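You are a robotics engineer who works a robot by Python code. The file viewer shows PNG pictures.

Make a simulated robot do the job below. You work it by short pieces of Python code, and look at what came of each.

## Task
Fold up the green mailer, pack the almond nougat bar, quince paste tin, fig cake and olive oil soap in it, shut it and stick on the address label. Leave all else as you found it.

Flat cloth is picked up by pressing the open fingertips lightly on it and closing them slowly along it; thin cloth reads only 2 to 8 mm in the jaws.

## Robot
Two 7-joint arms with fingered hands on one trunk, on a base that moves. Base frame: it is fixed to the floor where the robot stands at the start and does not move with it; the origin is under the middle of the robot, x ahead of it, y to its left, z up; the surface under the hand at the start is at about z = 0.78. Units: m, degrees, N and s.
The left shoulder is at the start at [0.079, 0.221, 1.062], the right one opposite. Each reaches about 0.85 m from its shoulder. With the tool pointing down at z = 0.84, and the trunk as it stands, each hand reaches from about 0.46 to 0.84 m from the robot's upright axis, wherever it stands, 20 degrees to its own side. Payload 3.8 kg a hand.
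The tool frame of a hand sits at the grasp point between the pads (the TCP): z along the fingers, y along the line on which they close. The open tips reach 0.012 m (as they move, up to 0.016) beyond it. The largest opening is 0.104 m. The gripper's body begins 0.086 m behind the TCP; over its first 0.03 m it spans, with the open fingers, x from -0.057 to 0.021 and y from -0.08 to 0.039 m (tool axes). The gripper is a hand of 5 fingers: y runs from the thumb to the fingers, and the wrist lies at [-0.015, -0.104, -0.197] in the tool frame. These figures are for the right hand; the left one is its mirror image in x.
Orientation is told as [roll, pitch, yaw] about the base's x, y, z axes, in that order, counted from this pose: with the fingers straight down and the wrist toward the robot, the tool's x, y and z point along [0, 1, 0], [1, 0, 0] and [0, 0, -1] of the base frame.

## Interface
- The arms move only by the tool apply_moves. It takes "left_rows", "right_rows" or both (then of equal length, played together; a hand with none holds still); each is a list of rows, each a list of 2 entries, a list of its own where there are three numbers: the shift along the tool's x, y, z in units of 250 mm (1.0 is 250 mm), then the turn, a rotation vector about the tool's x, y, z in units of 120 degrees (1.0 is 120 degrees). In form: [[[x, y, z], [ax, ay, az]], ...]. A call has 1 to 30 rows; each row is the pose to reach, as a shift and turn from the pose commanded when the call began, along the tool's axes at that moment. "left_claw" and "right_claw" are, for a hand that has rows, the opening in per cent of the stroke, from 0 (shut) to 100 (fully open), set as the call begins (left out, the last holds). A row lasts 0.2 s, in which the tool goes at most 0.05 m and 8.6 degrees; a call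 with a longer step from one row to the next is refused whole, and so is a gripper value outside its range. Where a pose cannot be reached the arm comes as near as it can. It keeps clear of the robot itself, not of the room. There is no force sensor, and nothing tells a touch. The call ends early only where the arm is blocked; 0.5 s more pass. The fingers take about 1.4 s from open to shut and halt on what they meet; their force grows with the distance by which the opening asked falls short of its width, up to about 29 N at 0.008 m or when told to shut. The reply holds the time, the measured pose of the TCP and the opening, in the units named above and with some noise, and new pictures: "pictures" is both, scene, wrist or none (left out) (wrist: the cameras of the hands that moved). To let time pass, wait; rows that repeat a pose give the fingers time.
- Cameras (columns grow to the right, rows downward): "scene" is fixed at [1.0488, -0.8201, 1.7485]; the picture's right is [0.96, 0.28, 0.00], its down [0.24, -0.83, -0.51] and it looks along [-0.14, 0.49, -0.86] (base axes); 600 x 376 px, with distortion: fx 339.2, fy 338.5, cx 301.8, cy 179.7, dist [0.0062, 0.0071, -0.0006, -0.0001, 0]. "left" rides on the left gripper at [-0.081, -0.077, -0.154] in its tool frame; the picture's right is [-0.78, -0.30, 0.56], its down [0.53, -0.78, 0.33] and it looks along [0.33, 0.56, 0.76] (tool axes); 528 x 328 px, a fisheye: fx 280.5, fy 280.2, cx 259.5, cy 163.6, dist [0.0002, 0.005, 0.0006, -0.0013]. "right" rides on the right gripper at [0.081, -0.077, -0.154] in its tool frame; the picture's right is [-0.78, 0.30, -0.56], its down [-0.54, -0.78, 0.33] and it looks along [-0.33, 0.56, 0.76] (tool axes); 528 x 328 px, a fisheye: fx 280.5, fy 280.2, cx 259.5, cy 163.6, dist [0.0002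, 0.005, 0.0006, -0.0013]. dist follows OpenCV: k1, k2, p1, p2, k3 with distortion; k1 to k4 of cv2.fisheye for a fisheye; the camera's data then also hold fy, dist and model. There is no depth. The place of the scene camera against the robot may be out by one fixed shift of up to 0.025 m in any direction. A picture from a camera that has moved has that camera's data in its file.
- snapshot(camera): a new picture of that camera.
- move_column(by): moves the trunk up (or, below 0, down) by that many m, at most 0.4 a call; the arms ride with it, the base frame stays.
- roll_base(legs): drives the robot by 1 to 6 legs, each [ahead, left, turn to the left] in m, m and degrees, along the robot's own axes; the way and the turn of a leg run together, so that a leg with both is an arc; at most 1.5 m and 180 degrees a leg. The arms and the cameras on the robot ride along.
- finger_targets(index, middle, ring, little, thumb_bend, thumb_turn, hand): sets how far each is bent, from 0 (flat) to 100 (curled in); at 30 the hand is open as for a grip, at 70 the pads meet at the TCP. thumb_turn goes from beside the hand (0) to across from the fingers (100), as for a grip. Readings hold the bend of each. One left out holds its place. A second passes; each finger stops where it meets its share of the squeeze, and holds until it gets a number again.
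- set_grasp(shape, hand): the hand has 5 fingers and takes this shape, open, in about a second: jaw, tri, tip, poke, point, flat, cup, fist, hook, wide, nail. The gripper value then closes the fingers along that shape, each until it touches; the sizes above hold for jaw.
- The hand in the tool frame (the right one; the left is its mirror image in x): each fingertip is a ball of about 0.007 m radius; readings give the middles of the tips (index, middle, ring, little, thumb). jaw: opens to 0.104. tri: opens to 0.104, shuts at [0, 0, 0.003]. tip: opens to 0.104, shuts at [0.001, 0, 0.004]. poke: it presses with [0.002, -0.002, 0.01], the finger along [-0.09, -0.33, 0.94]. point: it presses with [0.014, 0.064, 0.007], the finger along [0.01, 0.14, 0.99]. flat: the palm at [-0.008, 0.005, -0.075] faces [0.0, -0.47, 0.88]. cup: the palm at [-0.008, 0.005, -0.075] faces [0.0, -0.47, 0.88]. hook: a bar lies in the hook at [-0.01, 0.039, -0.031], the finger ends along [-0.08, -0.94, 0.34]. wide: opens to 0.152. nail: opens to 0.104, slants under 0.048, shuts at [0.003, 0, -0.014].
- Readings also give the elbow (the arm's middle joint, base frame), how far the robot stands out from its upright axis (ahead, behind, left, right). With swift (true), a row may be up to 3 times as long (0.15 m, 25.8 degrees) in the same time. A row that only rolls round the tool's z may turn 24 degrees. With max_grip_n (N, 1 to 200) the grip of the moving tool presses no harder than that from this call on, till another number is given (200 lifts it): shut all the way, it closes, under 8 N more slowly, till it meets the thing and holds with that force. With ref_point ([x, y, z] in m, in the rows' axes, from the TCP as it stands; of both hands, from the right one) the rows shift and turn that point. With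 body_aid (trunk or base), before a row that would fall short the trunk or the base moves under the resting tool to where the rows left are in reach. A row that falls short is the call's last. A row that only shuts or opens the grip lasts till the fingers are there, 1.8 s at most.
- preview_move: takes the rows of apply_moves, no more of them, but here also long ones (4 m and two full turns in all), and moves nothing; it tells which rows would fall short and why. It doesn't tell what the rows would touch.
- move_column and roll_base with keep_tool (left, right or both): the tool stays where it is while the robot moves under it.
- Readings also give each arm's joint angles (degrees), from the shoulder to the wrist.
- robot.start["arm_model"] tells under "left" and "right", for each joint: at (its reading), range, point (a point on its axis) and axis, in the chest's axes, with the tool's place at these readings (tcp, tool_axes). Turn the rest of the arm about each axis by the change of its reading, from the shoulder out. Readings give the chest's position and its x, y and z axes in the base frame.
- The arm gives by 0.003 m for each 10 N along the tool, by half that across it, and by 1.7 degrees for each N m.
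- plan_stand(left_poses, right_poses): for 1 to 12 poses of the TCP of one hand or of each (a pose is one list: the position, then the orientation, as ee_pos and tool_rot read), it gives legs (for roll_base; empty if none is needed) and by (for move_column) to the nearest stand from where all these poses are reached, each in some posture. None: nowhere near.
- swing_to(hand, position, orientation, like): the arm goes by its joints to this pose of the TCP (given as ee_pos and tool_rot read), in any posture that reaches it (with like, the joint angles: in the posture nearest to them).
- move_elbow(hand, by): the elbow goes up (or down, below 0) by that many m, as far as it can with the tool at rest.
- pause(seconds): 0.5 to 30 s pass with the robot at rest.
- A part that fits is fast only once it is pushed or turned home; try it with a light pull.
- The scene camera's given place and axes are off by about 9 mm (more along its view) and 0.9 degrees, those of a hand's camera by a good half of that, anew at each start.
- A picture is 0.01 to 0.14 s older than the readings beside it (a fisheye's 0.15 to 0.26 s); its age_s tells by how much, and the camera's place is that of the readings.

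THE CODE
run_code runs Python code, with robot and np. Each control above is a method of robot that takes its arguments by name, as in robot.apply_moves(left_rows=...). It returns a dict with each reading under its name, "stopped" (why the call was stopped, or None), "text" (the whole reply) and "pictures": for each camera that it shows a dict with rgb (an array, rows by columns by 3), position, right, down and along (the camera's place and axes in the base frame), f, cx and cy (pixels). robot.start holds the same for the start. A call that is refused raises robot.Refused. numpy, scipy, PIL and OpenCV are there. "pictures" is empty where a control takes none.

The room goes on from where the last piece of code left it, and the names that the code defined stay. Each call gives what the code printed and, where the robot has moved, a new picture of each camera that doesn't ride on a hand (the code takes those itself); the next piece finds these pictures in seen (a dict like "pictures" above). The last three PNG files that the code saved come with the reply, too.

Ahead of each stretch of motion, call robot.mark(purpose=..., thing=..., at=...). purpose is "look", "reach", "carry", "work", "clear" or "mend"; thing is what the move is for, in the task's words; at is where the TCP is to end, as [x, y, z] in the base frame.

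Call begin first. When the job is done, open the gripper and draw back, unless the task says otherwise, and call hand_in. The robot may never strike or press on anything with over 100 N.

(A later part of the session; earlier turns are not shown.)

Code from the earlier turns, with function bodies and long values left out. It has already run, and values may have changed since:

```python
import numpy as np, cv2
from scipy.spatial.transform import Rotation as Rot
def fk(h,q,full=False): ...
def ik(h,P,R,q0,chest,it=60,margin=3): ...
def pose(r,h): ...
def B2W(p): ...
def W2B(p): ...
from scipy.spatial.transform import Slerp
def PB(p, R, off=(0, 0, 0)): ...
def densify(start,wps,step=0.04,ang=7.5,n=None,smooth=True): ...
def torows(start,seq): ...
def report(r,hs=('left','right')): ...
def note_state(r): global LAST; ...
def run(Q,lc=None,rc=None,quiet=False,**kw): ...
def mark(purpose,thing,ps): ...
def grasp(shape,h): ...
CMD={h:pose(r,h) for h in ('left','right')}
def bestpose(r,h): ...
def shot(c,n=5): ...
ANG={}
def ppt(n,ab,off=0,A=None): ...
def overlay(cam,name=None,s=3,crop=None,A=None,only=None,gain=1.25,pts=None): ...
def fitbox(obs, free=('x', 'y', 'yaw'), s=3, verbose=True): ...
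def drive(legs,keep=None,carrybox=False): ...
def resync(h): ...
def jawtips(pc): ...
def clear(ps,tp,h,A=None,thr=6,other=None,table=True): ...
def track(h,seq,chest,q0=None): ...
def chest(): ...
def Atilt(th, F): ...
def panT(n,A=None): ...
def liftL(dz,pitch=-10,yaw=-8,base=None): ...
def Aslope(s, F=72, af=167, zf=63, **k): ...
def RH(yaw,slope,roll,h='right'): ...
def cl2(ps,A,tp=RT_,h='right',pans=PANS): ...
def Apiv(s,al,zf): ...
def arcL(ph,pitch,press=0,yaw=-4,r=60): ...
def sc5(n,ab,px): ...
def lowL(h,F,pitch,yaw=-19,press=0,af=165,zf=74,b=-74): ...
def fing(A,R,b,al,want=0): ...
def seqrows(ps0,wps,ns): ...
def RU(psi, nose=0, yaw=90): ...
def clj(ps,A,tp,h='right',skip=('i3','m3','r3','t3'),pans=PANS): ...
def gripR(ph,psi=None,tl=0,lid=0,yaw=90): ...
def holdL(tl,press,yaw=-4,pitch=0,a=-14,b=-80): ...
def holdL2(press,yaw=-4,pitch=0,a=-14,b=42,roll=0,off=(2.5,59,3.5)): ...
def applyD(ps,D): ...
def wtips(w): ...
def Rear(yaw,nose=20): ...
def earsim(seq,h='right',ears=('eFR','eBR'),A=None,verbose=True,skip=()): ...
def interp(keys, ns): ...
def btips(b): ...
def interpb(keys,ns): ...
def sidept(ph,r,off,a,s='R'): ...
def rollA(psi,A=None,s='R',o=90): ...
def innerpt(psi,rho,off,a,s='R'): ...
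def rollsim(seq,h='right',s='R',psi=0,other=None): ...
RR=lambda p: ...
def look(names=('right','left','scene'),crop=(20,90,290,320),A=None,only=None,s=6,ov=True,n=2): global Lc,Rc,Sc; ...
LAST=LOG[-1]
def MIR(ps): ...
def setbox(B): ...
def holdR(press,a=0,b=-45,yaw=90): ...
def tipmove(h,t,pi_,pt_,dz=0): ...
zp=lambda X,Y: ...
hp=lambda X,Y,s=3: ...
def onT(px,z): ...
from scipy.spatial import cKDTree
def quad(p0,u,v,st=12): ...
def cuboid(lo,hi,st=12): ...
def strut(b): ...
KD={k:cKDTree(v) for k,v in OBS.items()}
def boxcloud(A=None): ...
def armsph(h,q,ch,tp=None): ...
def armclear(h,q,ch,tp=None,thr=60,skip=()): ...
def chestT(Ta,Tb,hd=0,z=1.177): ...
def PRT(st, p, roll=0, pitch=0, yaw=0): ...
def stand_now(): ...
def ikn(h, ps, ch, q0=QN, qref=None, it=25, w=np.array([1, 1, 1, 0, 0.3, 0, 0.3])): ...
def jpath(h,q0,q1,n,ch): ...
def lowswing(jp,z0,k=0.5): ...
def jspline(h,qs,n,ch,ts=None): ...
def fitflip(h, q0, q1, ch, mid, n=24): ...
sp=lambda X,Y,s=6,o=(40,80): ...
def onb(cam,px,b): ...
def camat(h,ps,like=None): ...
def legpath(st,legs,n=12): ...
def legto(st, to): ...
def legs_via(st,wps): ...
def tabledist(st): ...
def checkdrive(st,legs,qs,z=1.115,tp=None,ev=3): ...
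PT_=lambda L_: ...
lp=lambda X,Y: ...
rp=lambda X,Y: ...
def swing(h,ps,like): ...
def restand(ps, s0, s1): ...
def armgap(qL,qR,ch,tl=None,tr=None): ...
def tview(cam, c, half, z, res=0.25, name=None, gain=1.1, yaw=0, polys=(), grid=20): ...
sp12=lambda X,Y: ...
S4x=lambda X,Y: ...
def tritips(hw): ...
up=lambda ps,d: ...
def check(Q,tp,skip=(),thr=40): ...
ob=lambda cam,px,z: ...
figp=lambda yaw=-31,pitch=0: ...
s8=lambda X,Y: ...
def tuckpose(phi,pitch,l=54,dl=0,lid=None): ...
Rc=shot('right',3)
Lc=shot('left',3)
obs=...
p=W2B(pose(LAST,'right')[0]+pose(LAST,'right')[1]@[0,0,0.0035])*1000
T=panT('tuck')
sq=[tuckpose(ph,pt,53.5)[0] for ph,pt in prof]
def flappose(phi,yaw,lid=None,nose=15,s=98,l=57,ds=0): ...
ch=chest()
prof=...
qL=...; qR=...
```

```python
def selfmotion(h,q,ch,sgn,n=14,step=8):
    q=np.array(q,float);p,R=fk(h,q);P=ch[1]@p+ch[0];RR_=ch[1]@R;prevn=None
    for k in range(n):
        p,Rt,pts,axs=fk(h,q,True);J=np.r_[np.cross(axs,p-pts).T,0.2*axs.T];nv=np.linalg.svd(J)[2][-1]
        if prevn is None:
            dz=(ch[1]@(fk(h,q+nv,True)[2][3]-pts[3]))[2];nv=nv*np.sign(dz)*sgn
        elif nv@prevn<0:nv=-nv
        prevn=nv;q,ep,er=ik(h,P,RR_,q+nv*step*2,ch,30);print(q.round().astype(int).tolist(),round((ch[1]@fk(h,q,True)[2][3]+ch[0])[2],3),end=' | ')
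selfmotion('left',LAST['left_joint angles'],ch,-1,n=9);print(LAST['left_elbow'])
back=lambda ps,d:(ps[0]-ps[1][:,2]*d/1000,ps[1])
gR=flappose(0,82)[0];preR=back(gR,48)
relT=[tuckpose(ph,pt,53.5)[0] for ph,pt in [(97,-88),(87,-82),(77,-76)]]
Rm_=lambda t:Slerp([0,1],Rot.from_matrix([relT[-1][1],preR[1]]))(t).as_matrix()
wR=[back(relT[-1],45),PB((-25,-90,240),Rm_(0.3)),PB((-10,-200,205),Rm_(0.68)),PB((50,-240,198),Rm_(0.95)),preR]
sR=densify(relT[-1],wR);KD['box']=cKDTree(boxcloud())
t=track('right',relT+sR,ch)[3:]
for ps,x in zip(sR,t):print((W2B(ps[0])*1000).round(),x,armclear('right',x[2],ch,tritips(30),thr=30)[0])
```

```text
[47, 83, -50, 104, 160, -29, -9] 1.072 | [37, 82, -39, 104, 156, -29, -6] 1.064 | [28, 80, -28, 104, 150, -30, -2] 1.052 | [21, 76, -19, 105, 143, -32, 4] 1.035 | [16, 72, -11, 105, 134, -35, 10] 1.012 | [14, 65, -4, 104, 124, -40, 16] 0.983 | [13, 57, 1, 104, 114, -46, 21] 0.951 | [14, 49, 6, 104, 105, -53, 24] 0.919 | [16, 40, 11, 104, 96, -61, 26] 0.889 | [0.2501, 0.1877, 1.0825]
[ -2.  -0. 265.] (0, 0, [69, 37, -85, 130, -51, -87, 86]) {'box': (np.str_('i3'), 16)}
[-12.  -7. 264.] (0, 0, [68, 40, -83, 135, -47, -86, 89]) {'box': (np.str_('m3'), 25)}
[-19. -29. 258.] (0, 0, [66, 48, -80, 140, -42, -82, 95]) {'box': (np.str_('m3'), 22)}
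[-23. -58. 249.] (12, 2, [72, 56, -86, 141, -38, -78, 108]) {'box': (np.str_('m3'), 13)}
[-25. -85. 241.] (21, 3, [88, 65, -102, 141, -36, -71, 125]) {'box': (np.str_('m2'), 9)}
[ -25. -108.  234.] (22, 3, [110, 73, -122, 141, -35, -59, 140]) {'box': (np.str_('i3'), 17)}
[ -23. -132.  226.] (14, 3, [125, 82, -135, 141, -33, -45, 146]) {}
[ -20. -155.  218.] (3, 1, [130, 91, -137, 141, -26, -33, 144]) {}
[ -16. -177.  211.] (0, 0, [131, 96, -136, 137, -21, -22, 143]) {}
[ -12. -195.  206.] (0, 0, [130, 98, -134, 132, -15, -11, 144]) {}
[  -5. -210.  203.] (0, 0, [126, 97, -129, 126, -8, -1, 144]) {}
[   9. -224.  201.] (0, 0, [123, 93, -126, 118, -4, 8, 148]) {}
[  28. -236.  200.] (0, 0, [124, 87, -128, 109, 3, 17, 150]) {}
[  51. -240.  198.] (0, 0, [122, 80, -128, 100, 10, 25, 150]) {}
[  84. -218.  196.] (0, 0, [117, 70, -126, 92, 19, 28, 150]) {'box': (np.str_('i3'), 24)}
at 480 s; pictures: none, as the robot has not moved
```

```python
q0=track('right',relT+[back(relT[-1],40)],ch)[-1][2];q1=ikn('right',preR,ch,q0=[34,44,-13,94,99,-44,31],qref=[34,50,-20,94,99,-44,31])[2];print(q0,q1)
for mid in [(-5,-170,250)]:
    jp=fitflip('right',q0,q1,ch,B2W(np.array(mid)/1000),n=16)
    for ps,q in jp:print((W2B(ps[0])*1000).round(),q.round(),armclear('right',q,ch,tritips(30),thr=40)[0])
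print()
for ps,q in jspline('right',[q0,q1],10,ch):print((W2B(ps[0])*1000).round(),q.round(),armclear('right',q,ch,tritips(30),thr=40)[0])
```

```text
[69, 37, -85, 130, -51, -86, 86] [35, 52, -13, 91, 111, -45, 25]
[ -3. -26. 262.] [ 67.  43. -79. 136. -41. -83.  82.] {'box': (np.str_('i3'), 14)}
[  4. -49. 259.] [ 65.  47. -72. 138. -31. -81.  78.] {'box': (np.str_('i3'), 7)}
[ 14. -71. 256.] [ 64.  50. -66. 139. -21. -78.  75.] {'box': (np.str_('i3'), 7)}
[ 20. -94. 254.] [ 63.  54. -60. 139. -10. -76.  71.] {'box': (np.str_('i3'), 5)}
[  22. -115.  251.] [ 62.  57. -54. 139.  -0. -73.  67.] {'box': (np.str_('i3'), 2)}
[  21. -135.  249.] [ 60.  61. -49. 139.  10. -71.  63.] {'box': (np.str_('i3'), 9)}
[  16. -152.  248.] [ 59.  65. -43. 139.  20. -68.  59.] {'box': (np.str_('i3'), 25)}
[   9. -166.  247.] [ 57.  69. -38. 138.  30. -66.  56.] {'box': (np.str_('i3'), 38)}
[  10. -178.  244.] [ 55.  70. -33. 135.  40. -63.  52.] {}
[  17. -189.  240.] [ 53.  70. -29. 130.  50. -60.  48.] {}
[  25. -199.  235.] [ 50.  70. -25. 124.  60. -58.  44.] {}
[  35. -207.  228.] [ 46.  68. -21. 118.  70. -55.  40.] {'box': (np.str_('i3'), 36)}
[  46. -213.  221.] [ 43.  65. -18. 111.  81. -53.  36.] {'box': (np.str_('i3'), 30)}
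[  58. -218.  214.] [ 40.  62. -15. 104.  91. -50.  33.] {'box': (np.str_('i3'), 25)}
[  72. -222.  206.] [ 37.  57. -14.  97. 101. -48.  29.] {'box': (np.str_('i3'), 27)}
[  86. -223.  197.] [ 35.  52. -13.  91. 111. -45.  25.] {'box': (np.str_('i3'), 35)}

[ 41. -28. 208.] [ 66.  38. -78. 126. -35. -82.  80.] {'box': (np.str_('i1'), -6)}
[ 64. -56. 156.] [ 62.  40. -71. 122. -19. -78.  74.] {'box': (np.str_('m2'), -4)}
[ 72. -80. 110.] [ 59.  42. -63. 118.  -2. -74.  68.] {'box': (np.str_('i1'), -4)}
[ 71. -98.  75.] [ 55.  43. -56. 114.  14. -70.  62.] {'box': (np.str_('m1'), -8)}
[  64. -109.   57.] [ 52.  44. -49. 110.  30. -66.  56.] {'box': (np.str_('m1'), -7)}
[  59. -117.   55.] [ 49.  46. -42. 107.  46. -61.  49.] {'box': (np.str_('t2'), -9)}
[  59. -127.   71.] [ 45.  48. -35. 103.  62. -57.  43.] {'box': (np.str_('i1'), -7)}
[  65. -145.  103.] [ 42.  49. -27.  99.  79. -53.  37.] {'box': (np.str_('i1'), -8)}
[  75. -175.  146.] [ 38.  50. -20.  95.  95. -49.  31.] {'box': (np.str_('m3'), 10)}
[  86. -223.  197.] [ 35.  52. -13.  91. 111. -45.  25.] {'box': (np.str_('i3'), 35)}
at 480 s; pictures: none, as the robot has not moved
```

```python
mark('clear','green mailer: tuck flap',back(relT[-1],60))
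run({'right':relT},quiet=True)
run({'right':[CMD['right']]},rc=40,max_grip_n=15)
r=drive([[-0.06,0,2.4]]);print(stand_now())
r=robot.move_elbow(hand='left',by=-0.12);note_state(r);report(r,['left'])
resync('left');resync('right')
look(('right','left','scene'),crop=(90,110,250,250),s=9,only=['base','F','B','lid','dL','dR','tuck'],n=3)
```

```text
MSG ["right joints allow a turn about the tool's z of: [130.0, -140.0]"]
MSG ["right joints allow a turn about the tool's z of: [130.0, -140.0]"]
right tcp [ 39.    1.  254.7] err [-0.3  1.  -0.2] [ 0.1 -0.3  0.2] w 0.0423 bend [54.0, 54.0, 95.0, 96.0, 53.0, 100.0] q [70.3, 35.4, -84.5, 122.3, -50.8, -82.1, 90.8]
   tips [[48.8, 10.8, 280.6], [49.7, -7.7, 280.1], [-17.3, -22.7, 261.0], [-22.5, -34.2, 261.3], [35.1, 1.3, 225.7]]
base [ -0.0618  -0.2513 -14.3   ] T [-650.   25.    2.] None
left tcp [-37.9 283.1 166.6] err [-2.4 -1.2  0.2] [ 0.1 -0.4 -0.3] w 0.11 bend [28.0, 28.0, 28.0, 27.0, 38.0, 97.0] q [57.5, 84.2, -61.4, 104.5, 163.4, -28.2, -11.2]
   tips [[23.0, 280.4, 172.3], [24.8, 287.2, 156.2], [24.7, 296.2, 142.5], [21.7, 319.7, 134.8], [-101.5, 281.0, 166.5]]
right tcp [-18.2  25.4 255.1] err [-1.8 -1.1  0.2] [ 0.  -0.4 -0.1] w 0.0425 bend [54.0, 54.0, 95.0, 96.0, 53.0, 100.0] q [70.3, 35.5, -84.5, 122.3, -50.8, -82.1, 90.8]
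   tips [[-9.0, 34.4, 280.5], [-7.4, 16.0, 280.0], [-72.6, -2.2, 260.9], [-78.7, -14.4, 261.0], [-22.3, 24.3, 225.6]]
(np.float64(-650.016740990704), np.float64(24.976917980888526), 8.8)
left tcp [-37.6 283.1 166.3] err [-2.1 -1.2 -0.1] [ 0.1 -0.3 -0.3] w 0.11 bend [28.0, 28.0, 28.0, 27.0, 38.0, 97.0] q [13.1, 58.8, 0.5, 104.6, 115.2, -44.8, 20.4]
   tips [[22.9, 279.9, 171.5], [24.7, 286.7, 155.4], [24.6, 295.7, 141.7], [21.6, 319.2, 134.0], [-101.6, 280.6, 166.0]]
at 489 s; pictures: scene, a.png, b.png, c.png
```

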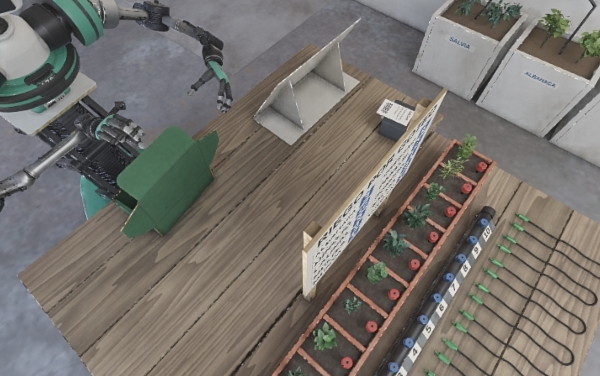

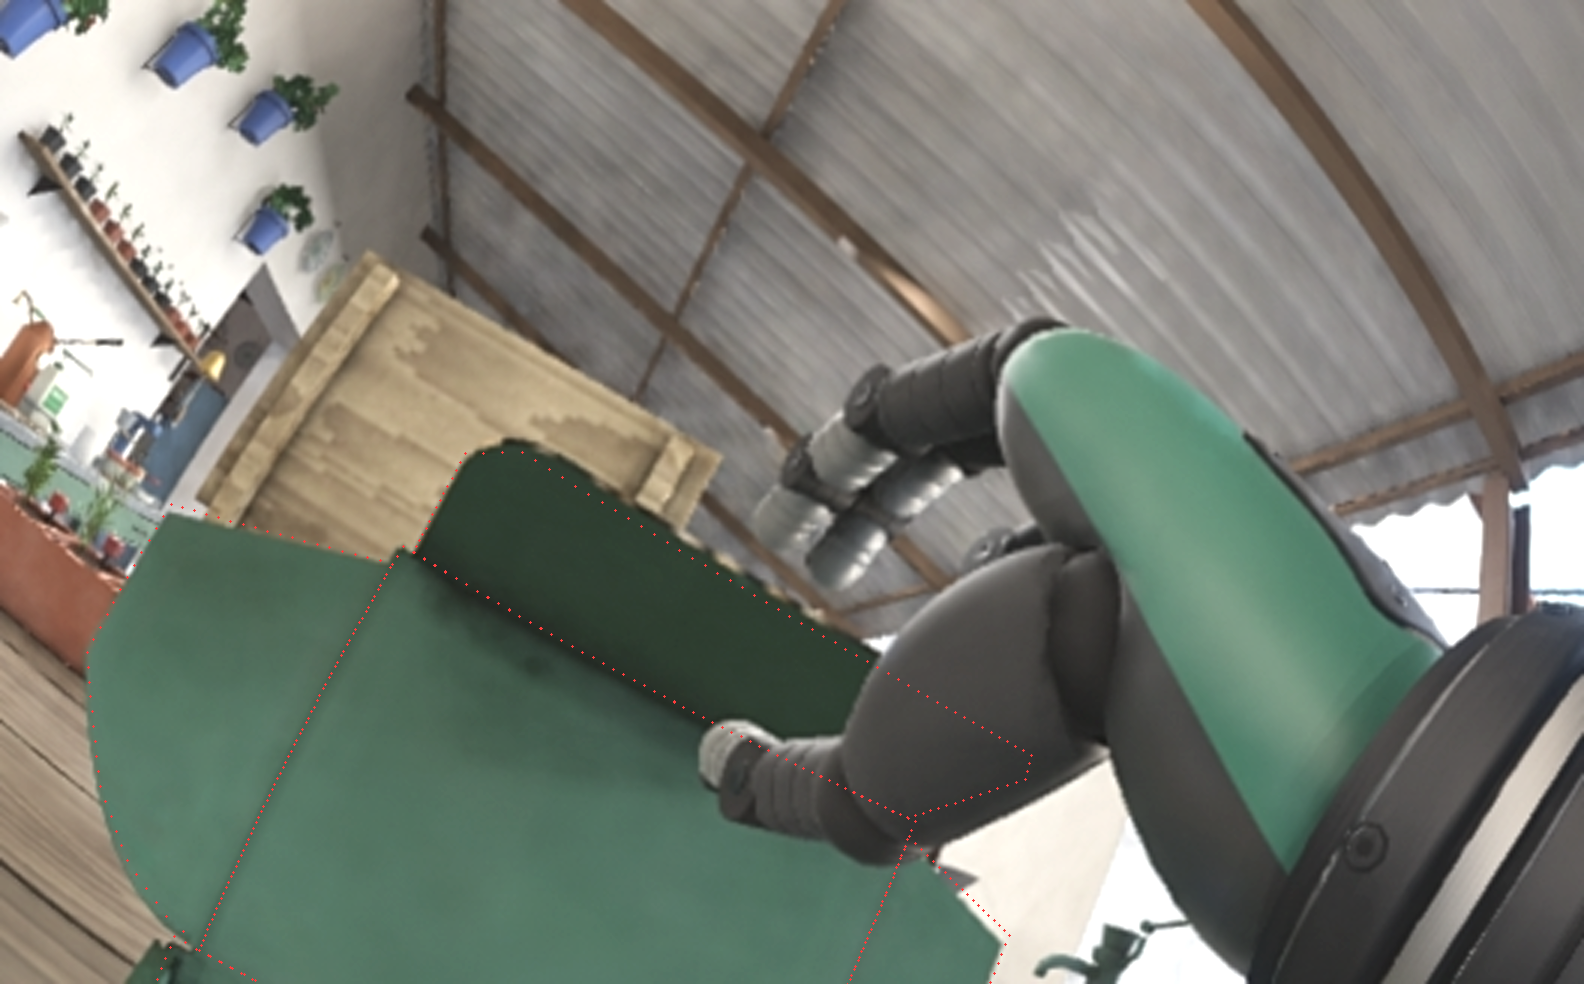

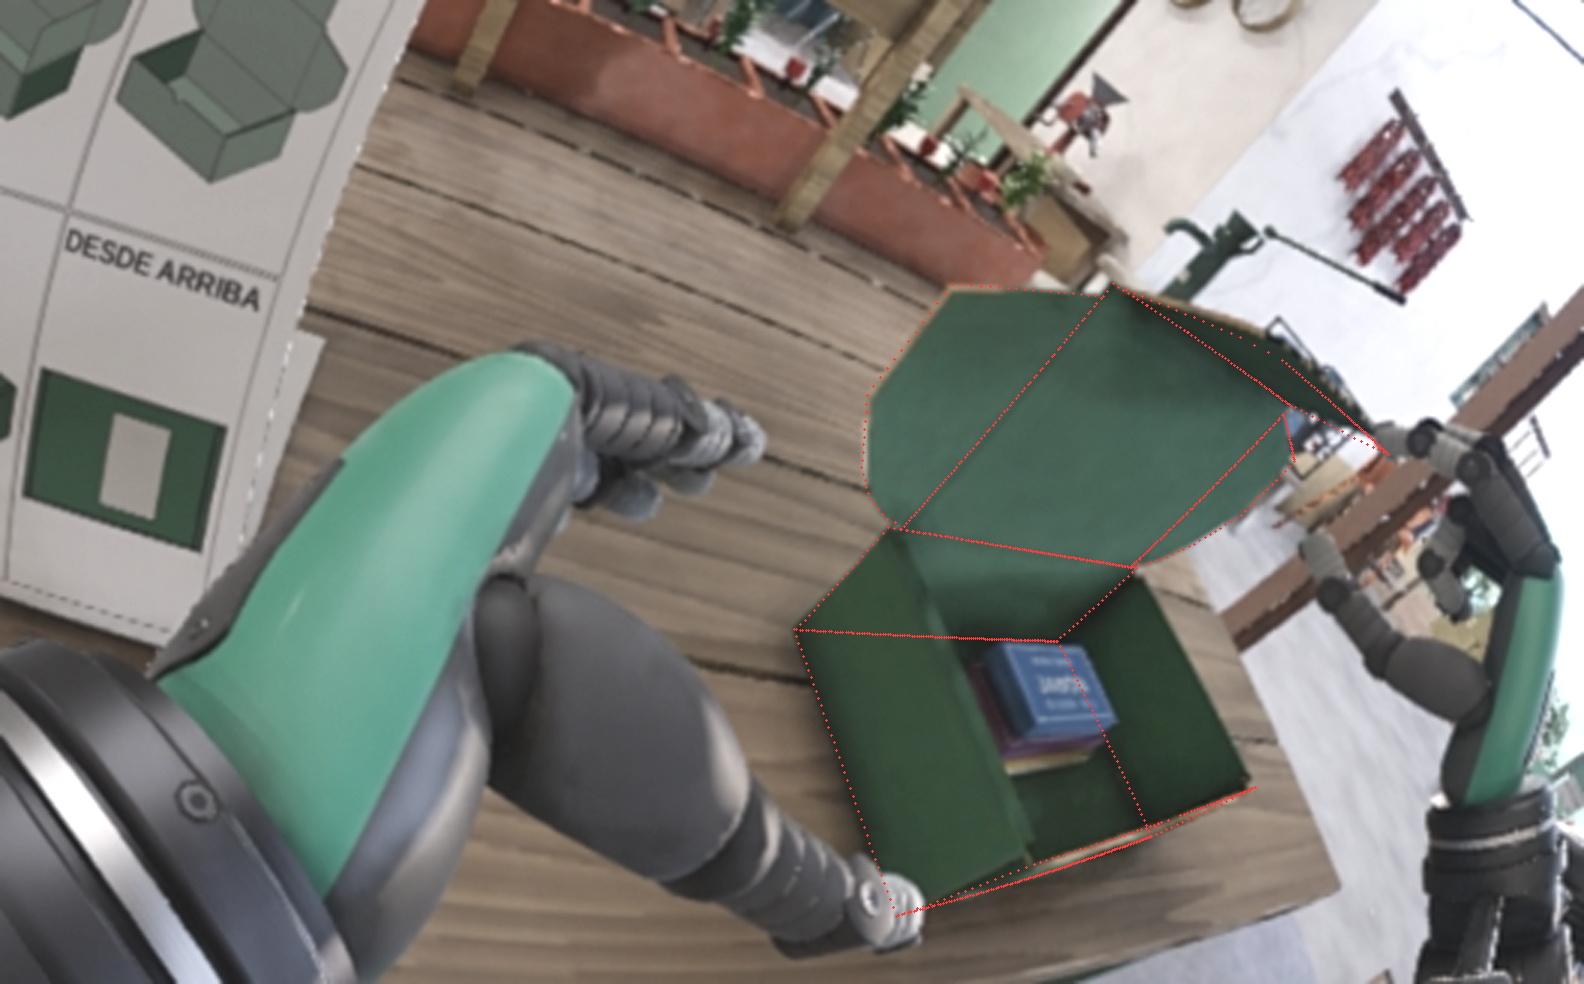

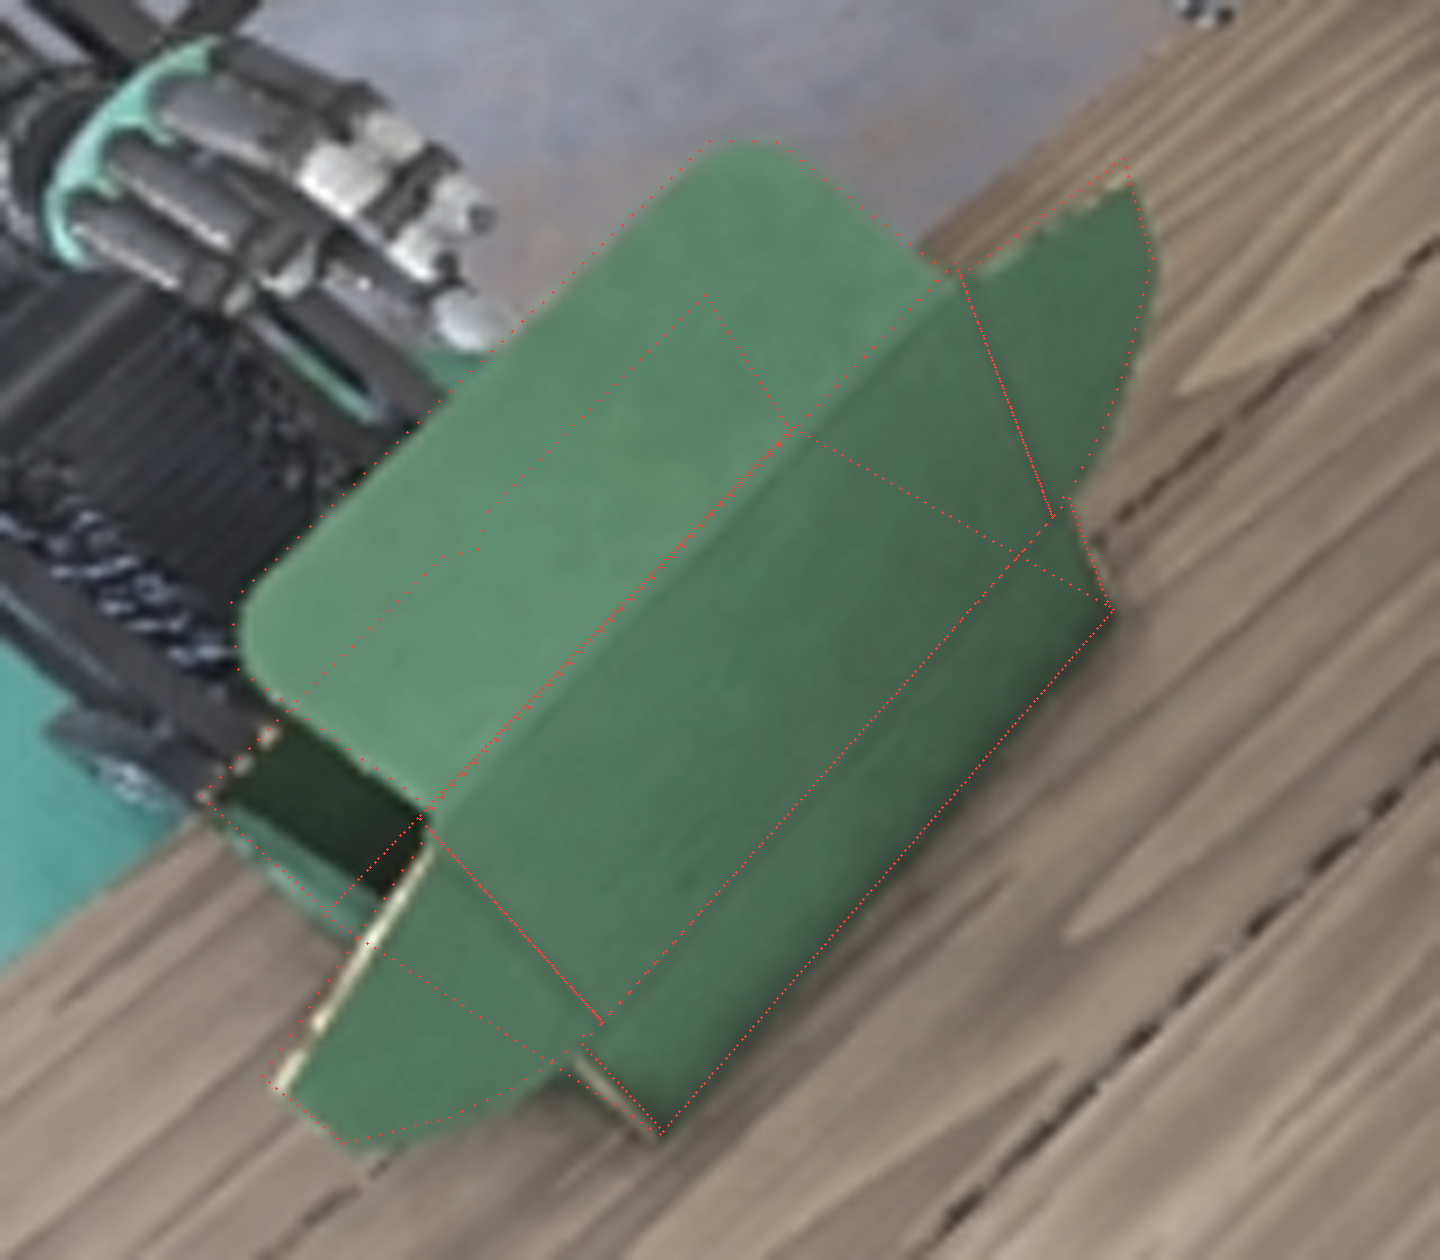

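```python
ANG.update(tuck=66,lid=-0.3,dL=0.5,dR=0);ch=chest();KD['box']=cKDTree(boxcloud())
gR=flappose(0,82)[0];preR=back(gR,48);preL=MIR(preR)
q0=LAST['right_joint angles'];q1=ikn('right',preR,ch,q0=[34,44,-13,94,99,-44,31],qref=[34,50,-20,94,99,-44,31])[2];print(q0,q1)
jp=fitflip('right',q0,q1,ch,B2W(np.array((-25,-160,245))/1000),n=16)
sR=densify(CMD['right'],[x[0] for x in jp],step=0.045,ang=8.2,smooth=False)
sL=densify(CMD['left'],[preL],n=len(sR))
Q={'left':sL,'right':sR};check(Q,{'left':tritips(30),'right':tritips(30)},thr=30)
```

```text
[70.3, 35.5, -84.6, 122.2, -50.9, -82.0, 90.9] [45, 46, -16, 78, 109, -50, 22]
0 gap 229 | l [-30, 278, 168]  {} | r [-22, -7, 253]  {}
1 gap 267 | l [-23, 274, 170]  {} | r [-25, -43, 252]  {'box': ('m3', 25)}
2 gap 301 | l [-15, 270, 172]  {} | r [-24, -79, 250]  {'box': ('m3', 22)}
3 gap 332 | l [-7, 266, 174]  {} | r [-21, -113, 247]  {'box': ('i3', 22)}
4 gap 332 | l [0, 262, 176]  {} | r [-17, -142, 245]  {}
5 gap 332 | l [8, 258, 177]  {} | r [-11, -162, 241]  {}
6 gap 332 | l [15, 254, 179]  {} | r [-4, -176, 238]  {}
7 gap 332 | l [23, 250, 181]  {} | r [5, -187, 233]  {}
8 gap 332 | l [31, 246, 183]  {} | r [14, -195, 228]  {}
9 gap 332 | l [38, 242, 185]  {} | r [23, -201, 224]  {}
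10 gap 332 | l [46, 238, 187]  {} | r [33, -205, 219]  {}
11 gap 332 | l [54, 234, 189]  {} | r [42, -208, 215]  {'box': ('m3', 24)}
12 gap 332 | l [61, 230, 191]  {} | r [51, -211, 210]  {'box': ('i3', 15)}
13 gap 332 | l [69, 226, 192]  {} | r [61, -212, 205]  {'box': ('i3', 14)}
14 gap 332 | l [77, 222, 194]  {'box': ('i3', 28)} | r [71, -213, 200]  {'box': ('i3', 16)}
15 gap 332 | l [84, 218, 196]  {'box': ('i3', 24)} | r [82, -213, 196]  {'box': ('i3', 22)}
{'left': [46, 44, -24, 88, 99, -39, 34], 'right': [62, 61, -50, 78, 141, -37, 8]}
every row is in reach
at 489 s; pictures: scene
```

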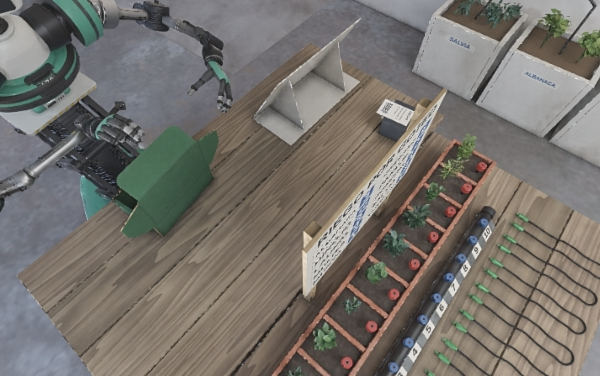

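```python
mark('reach','green mailer: dust flaps',gR)
grasp('tri','left')
r=run(Q,lc=40,rc=40)
resync('left');resync('right')
look(('right','left'),only=['base','F','B','lid','dL','dR','tuck'],n=3)
prof=[(5,76,0),(12,69,0),(22,61,0),(32,54,0),(42,48,0),(52,43,0),(63,39,0),(74,35,0),(85,32,0),(97,30,0),(97,30,8),(97,30,16),(97,30,24),(97,30,32),(97,30,40)]
sq=[gR]+[flappose(ph,yw,ld)[0] for ph,yw,ld in prof]
for h in ('left','right'):print([x[2] for x in track(h,[MIR(p) if h=='left' else p for p in sq],chest())][::2])
print(robot.preview_move(right_rows=torows(CMD['right'],sq),left_rows=torows(CMD['left'],[MIR(p) for p in sq]))['text'])
```

```text
left tri [32.0, 30.0, 93.0, 94.0, 33.0, 97.0] [[-7.3, 55.2, 4.0], [9.0, 59.3, 3.9], [25.1, -8.0, -50.0], [36.1, -8.7, -59.1], [0.2, -59.7, 2.2]] 0.098
MSG ["left joints allow a turn about the tool's z of: [80.0, -120.0]", "right joints allow a turn about the tool's z of: [100.0, -60.0]"]
left tcp [ 84.8 218.4 196.2] err [ 0.6  0.2 -0.1] [ 0.  -0.1 -0.1] w 0.042 bend [53.0, 54.0, 95.0, 96.0, 54.0, 100.0] q [45.2, 43.6, -22.8, 87.3, 98.3, -39.8, 34.1]
   tips [[113.0, 215.3, 204.4], [113.2, 220.3, 186.7], [69.4, 276.5, 186.2], [67.6, 283.9, 177.2], [56.1, 210.6, 195.6]]
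right tcp [  81.  -210.7  195.4] err [-0.6  2.5 -0.1] [ 0.1 -0.   0. ] w 0.0425 bend [54.0, 54.0, 95.0, 96.0, 53.0, 100.0] q [59.8, 60.0, -47.2, 77.7, 138.4, -37.3, 9.6]
   tips [[109.8, -209.3, 203.7], [109.0, -213.0, 185.6], [67.5, -269.7, 185.8], [65.5, -278.4, 176.9], [53.3, -205.0, 194.8]]
[[47, 40, -28, 88, 92, -36, 39], [41, 45, -30, 102, 54, -27, 81], [29, 31, -20, 115, 15, -42, 103], [24, 20, -21, 121, -8, -53, 110], [23, 11, -25, 122, -25, -60, 115], [24, 5, -29, 119, -36, -64, 119], [18, 6, -31, 123, -39, -64, 121], [13, 8, -32, 124, -43, -61, 125]]
[[61, 57, -51, 80, 135, -31, 13], [73, 69, -74, 97, 120, -5, 40], [122, 67, -133, 113, 158, 28, 20], [129, 60, -144, 120, 161, 49, 26], [20, 35, -22, 125, 161, 59, -48], [17, 6, -15, 124, 157, 57, -74], [11, 7, -15, 128, 154, 55, -72], [4, 7, -15, 130, 151, 51, -69]]
every row is in reach
left fingertips at the last pose, as now bent (base frame): [[0.509, -0.312, 0.919], [0.506, -0.308, 0.902], [0.438, -0.291, 0.902], [0.431, -0.286, 0.893], [0.467, -0.35, 0.911]]
right fingertips at the last pose, as now bent (base frame): [[0.447, -0.561, 0.918], [0.442, -0.562, 0.901], [0.374, -0.545, 0.901], [0.365, -0.547, 0.892], [0.428, -0.507, 0.91]]
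at 495 s; pictures: scene, a.png, b.png
```

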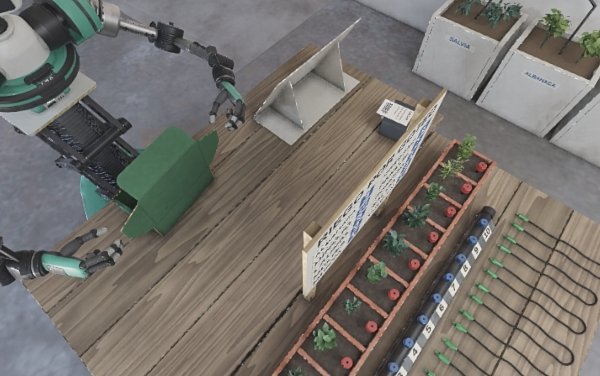

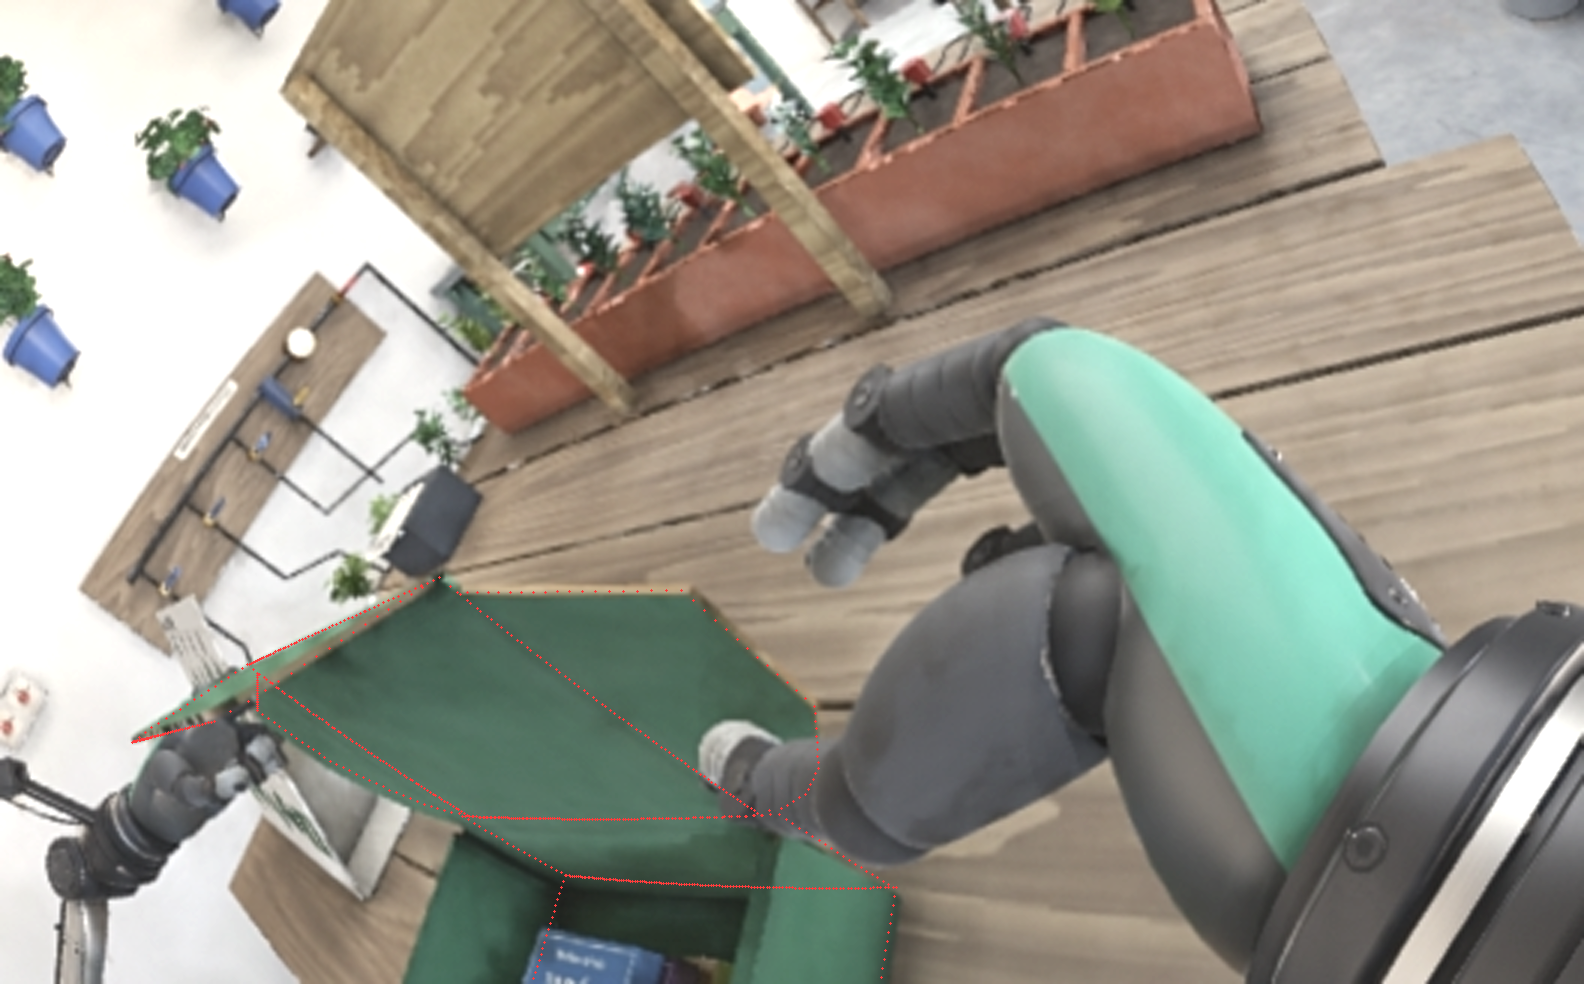

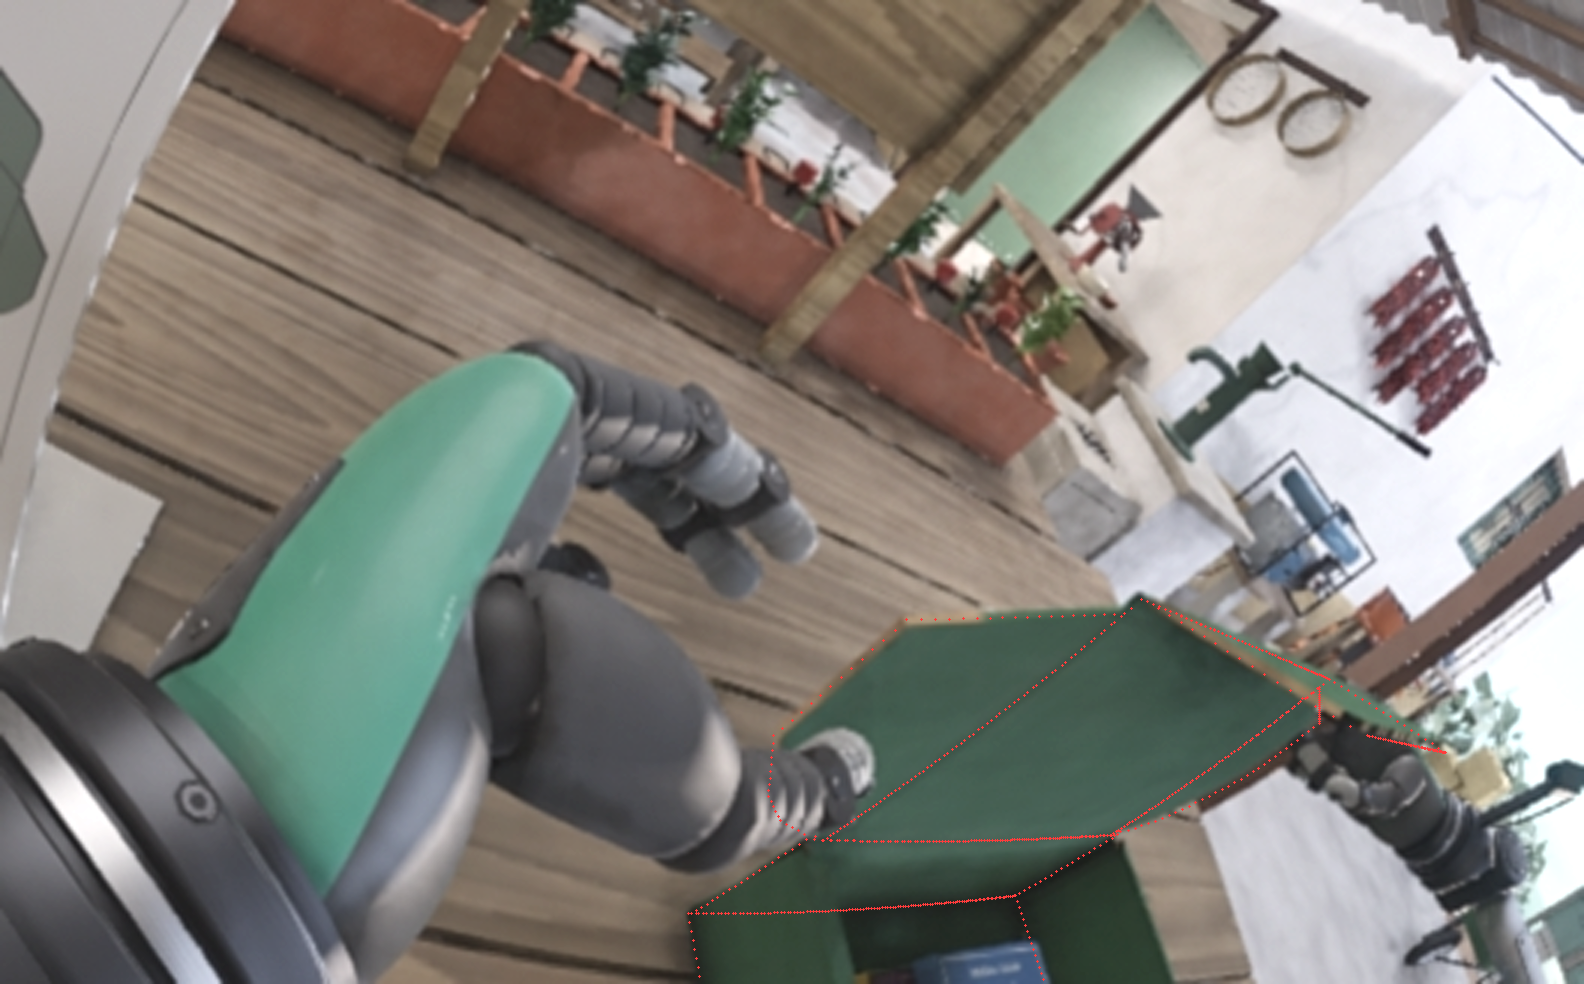

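```python
r=robot.move_elbow(hand='right',by=-0.09);note_state(r);report(r,['right']);resync('right')
prof=[(4,74,0),(10,66,0.5),(18,59,1),(27,52,1),(37,46,1),(48,41,1),(60,37,1),(72,34,1),(85,32,1),(97,30,1),(97,30,8),(97,30,16),(97,30,24),(97,30,32),(97,30,40)]
sq=[gR]+[flappose(ph,yw,ld)[0] for ph,yw,ld in prof]
tr=track('right',sq,chest());print([x[2] for x in tr][::2]);assert max(x[2][5] for x in tr)<-15
r=run({'right':seqrows(CMD['right'],[gR],[2]),'left':seqrows(CMD['left'],[MIR(gR)],[2])},lc=28,rc=28)
r=run({'right':[gR],'left':[MIR(gR)]},lc=0,rc=0,max_grip_n=15)
mark('work','green mailer: fold the dust flaps in',sq[10])
r=run({'right':sq[1:7],'left':[MIR(p) for p in sq[1:7]]})
look(('right','left','scene'),crop=(90,110,250,250),s=9,only=['base','F','B','lid','dL','dR','tuck'],A=dict(ANG,dL=48,dR=48,lid=1),n=1)
```

```text
right tcp [  82.7 -211.6  195.3] err [ 1.  -0.4 -0.5] [ 0.   0.1 -0. ] w 0.0425 bend [54.0, 54.0, 95.0, 96.0, 53.0, 100.0] q [43.3, 38.2, -6.3, 77.6, 98.5, -56.4, 23.7]
   tips [[111.5, -209.6, 202.8], [110.6, -213.3, 184.7], [69.1, -270.0, 184.9], [67.1, -278.7, 176.1], [54.9, -205.3, 194.0]]
[[43, 36, -10, 81, 94, -51, 27], [31, 42, -11, 100, 69, -34, 59], [22, 34, -6, 114, 31, -39, 89], [18, 21, -6, 122, 6, -49, 98], [16, 12, -10, 125, -11, -54, 103], [17, 5, -14, 125, -23, -57, 106], [10, 6, -15, 129, -26, -55, 107], [4, 7, -15, 130, -29, -51, 110]]
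MSG ["left joints allow a turn about the tool's z of: [80.0, -120.0]", "right joints allow a turn about the tool's z of: [110.0, -70.0]"]
right tcp [  91.5 -173.1  184.7] err [ 0.9 -0.7  0.9] [ 0. -0.  0.] w 0.0308 bend [60.0, 61.0, 96.0, 97.0, 59.0, 100.0] q [42.8, 35.8, -9.5, 80.8, 94.3, -51.6, 26.9]
   tips [[112.3, -169.9, 192.3], [111.3, -174.8, 175.5], [75.1, -231.3, 174.9], [73.6, -240.2, 165.7], [72.6, -167.9, 185.8]]
left tcp [ 90.5 172.6 183.6] err [-0.1  0.3 -0.2] [ 0.  -0.1  0. ] w 0.031 bend [59.0, 59.0, 95.0, 96.0, 58.0, 100.0] q [47.7, 40.8, -28.8, 88.1, 92.5, -34.9, 39.4]
   tips [[113.4, 170.0, 192.5], [112.1, 175.4, 174.2], [75.7, 231.7, 174.1], [72.9, 240.1, 166.0], [69.7, 167.1, 183.5]]
MSG ["left joints allow a turn about the tool's z of: [80.0, -120.0]", "right joints allow a turn about the tool's z of: [110.0, -70.0]"]
right tcp [  91.2 -173.   184.5] err [ 0.6 -0.6  0.7] [-0.1  0.   0. ] w 0.0 bend [70.0, 71.0, 96.0, 97.0, 69.0, 100.0] q [42.8, 35.8, -9.5, 80.7, 94.3, -51.7, 26.8]
   tips [[96.3, -167.7, 190.5], [95.4, -171.7, 174.3], [75.4, -233.0, 174.8], [72.8, -241.4, 165.9], [82.7, -168.6, 183.3]]
left tcp [ 90.1 172.7 183.3] err [-0.6  0.4 -0.5] [ 0. -0.  0.] w 0.0002 bend [70.0, 71.0, 96.0, 97.0, 69.0, 100.0] q [47.6, 40.8, -28.8, 88.1, 92.5, -35.0, 39.5]
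   tips [[96.5, 168.0, 191.3], [97.1, 173.6, 174.5], [74.8, 231.5, 174.2], [72.1, 241.2, 164.7], [81.9, 169.2, 182.8]]
MSG ["left joints allow a turn about the tool's z of: [330.0, -120.0]", "right joints allow a turn about the tool's z of: [120.0, -340.0]"]
right tcp [  41.9 -155.2  187.4] err [-2.1 -2.9  1.6] [-0.1  0.2 -0.2] w 0.0 bend [70.0, 71.0, 100.0, 100.0, 69.0, 100.0] q [17.7, 18.9, -4.0, 122.5, 6.6, -49.6, 95.0]
   tips [[49.4, -153.2, 194.2], [45.5, -156.4, 177.4], [-13.5, -195.5, 180.3], [-21.1, -200.9, 170.4], [38.4, -146.6, 186.1]]
left tcp [ 43.  153.6 185.3] err [-1.   1.2 -0.5] [ 0.  -0.1  0.2] w 0.0 bend [70.0, 71.0, 100.0, 100.0, 70.0, 100.0] q [23.6, 18.2, -20.3, 121.3, -10.9, -54.5, 111.1]
   tips [[51.1, 154.5, 193.2], [47.7, 158.2, 177.9], [-12.4, 197.3, 178.2], [-19.8, 202.1, 169.0], [40.1, 148.1, 185.1]]
at 500 s; pictures: scene, a.png, b.png, c.png
```

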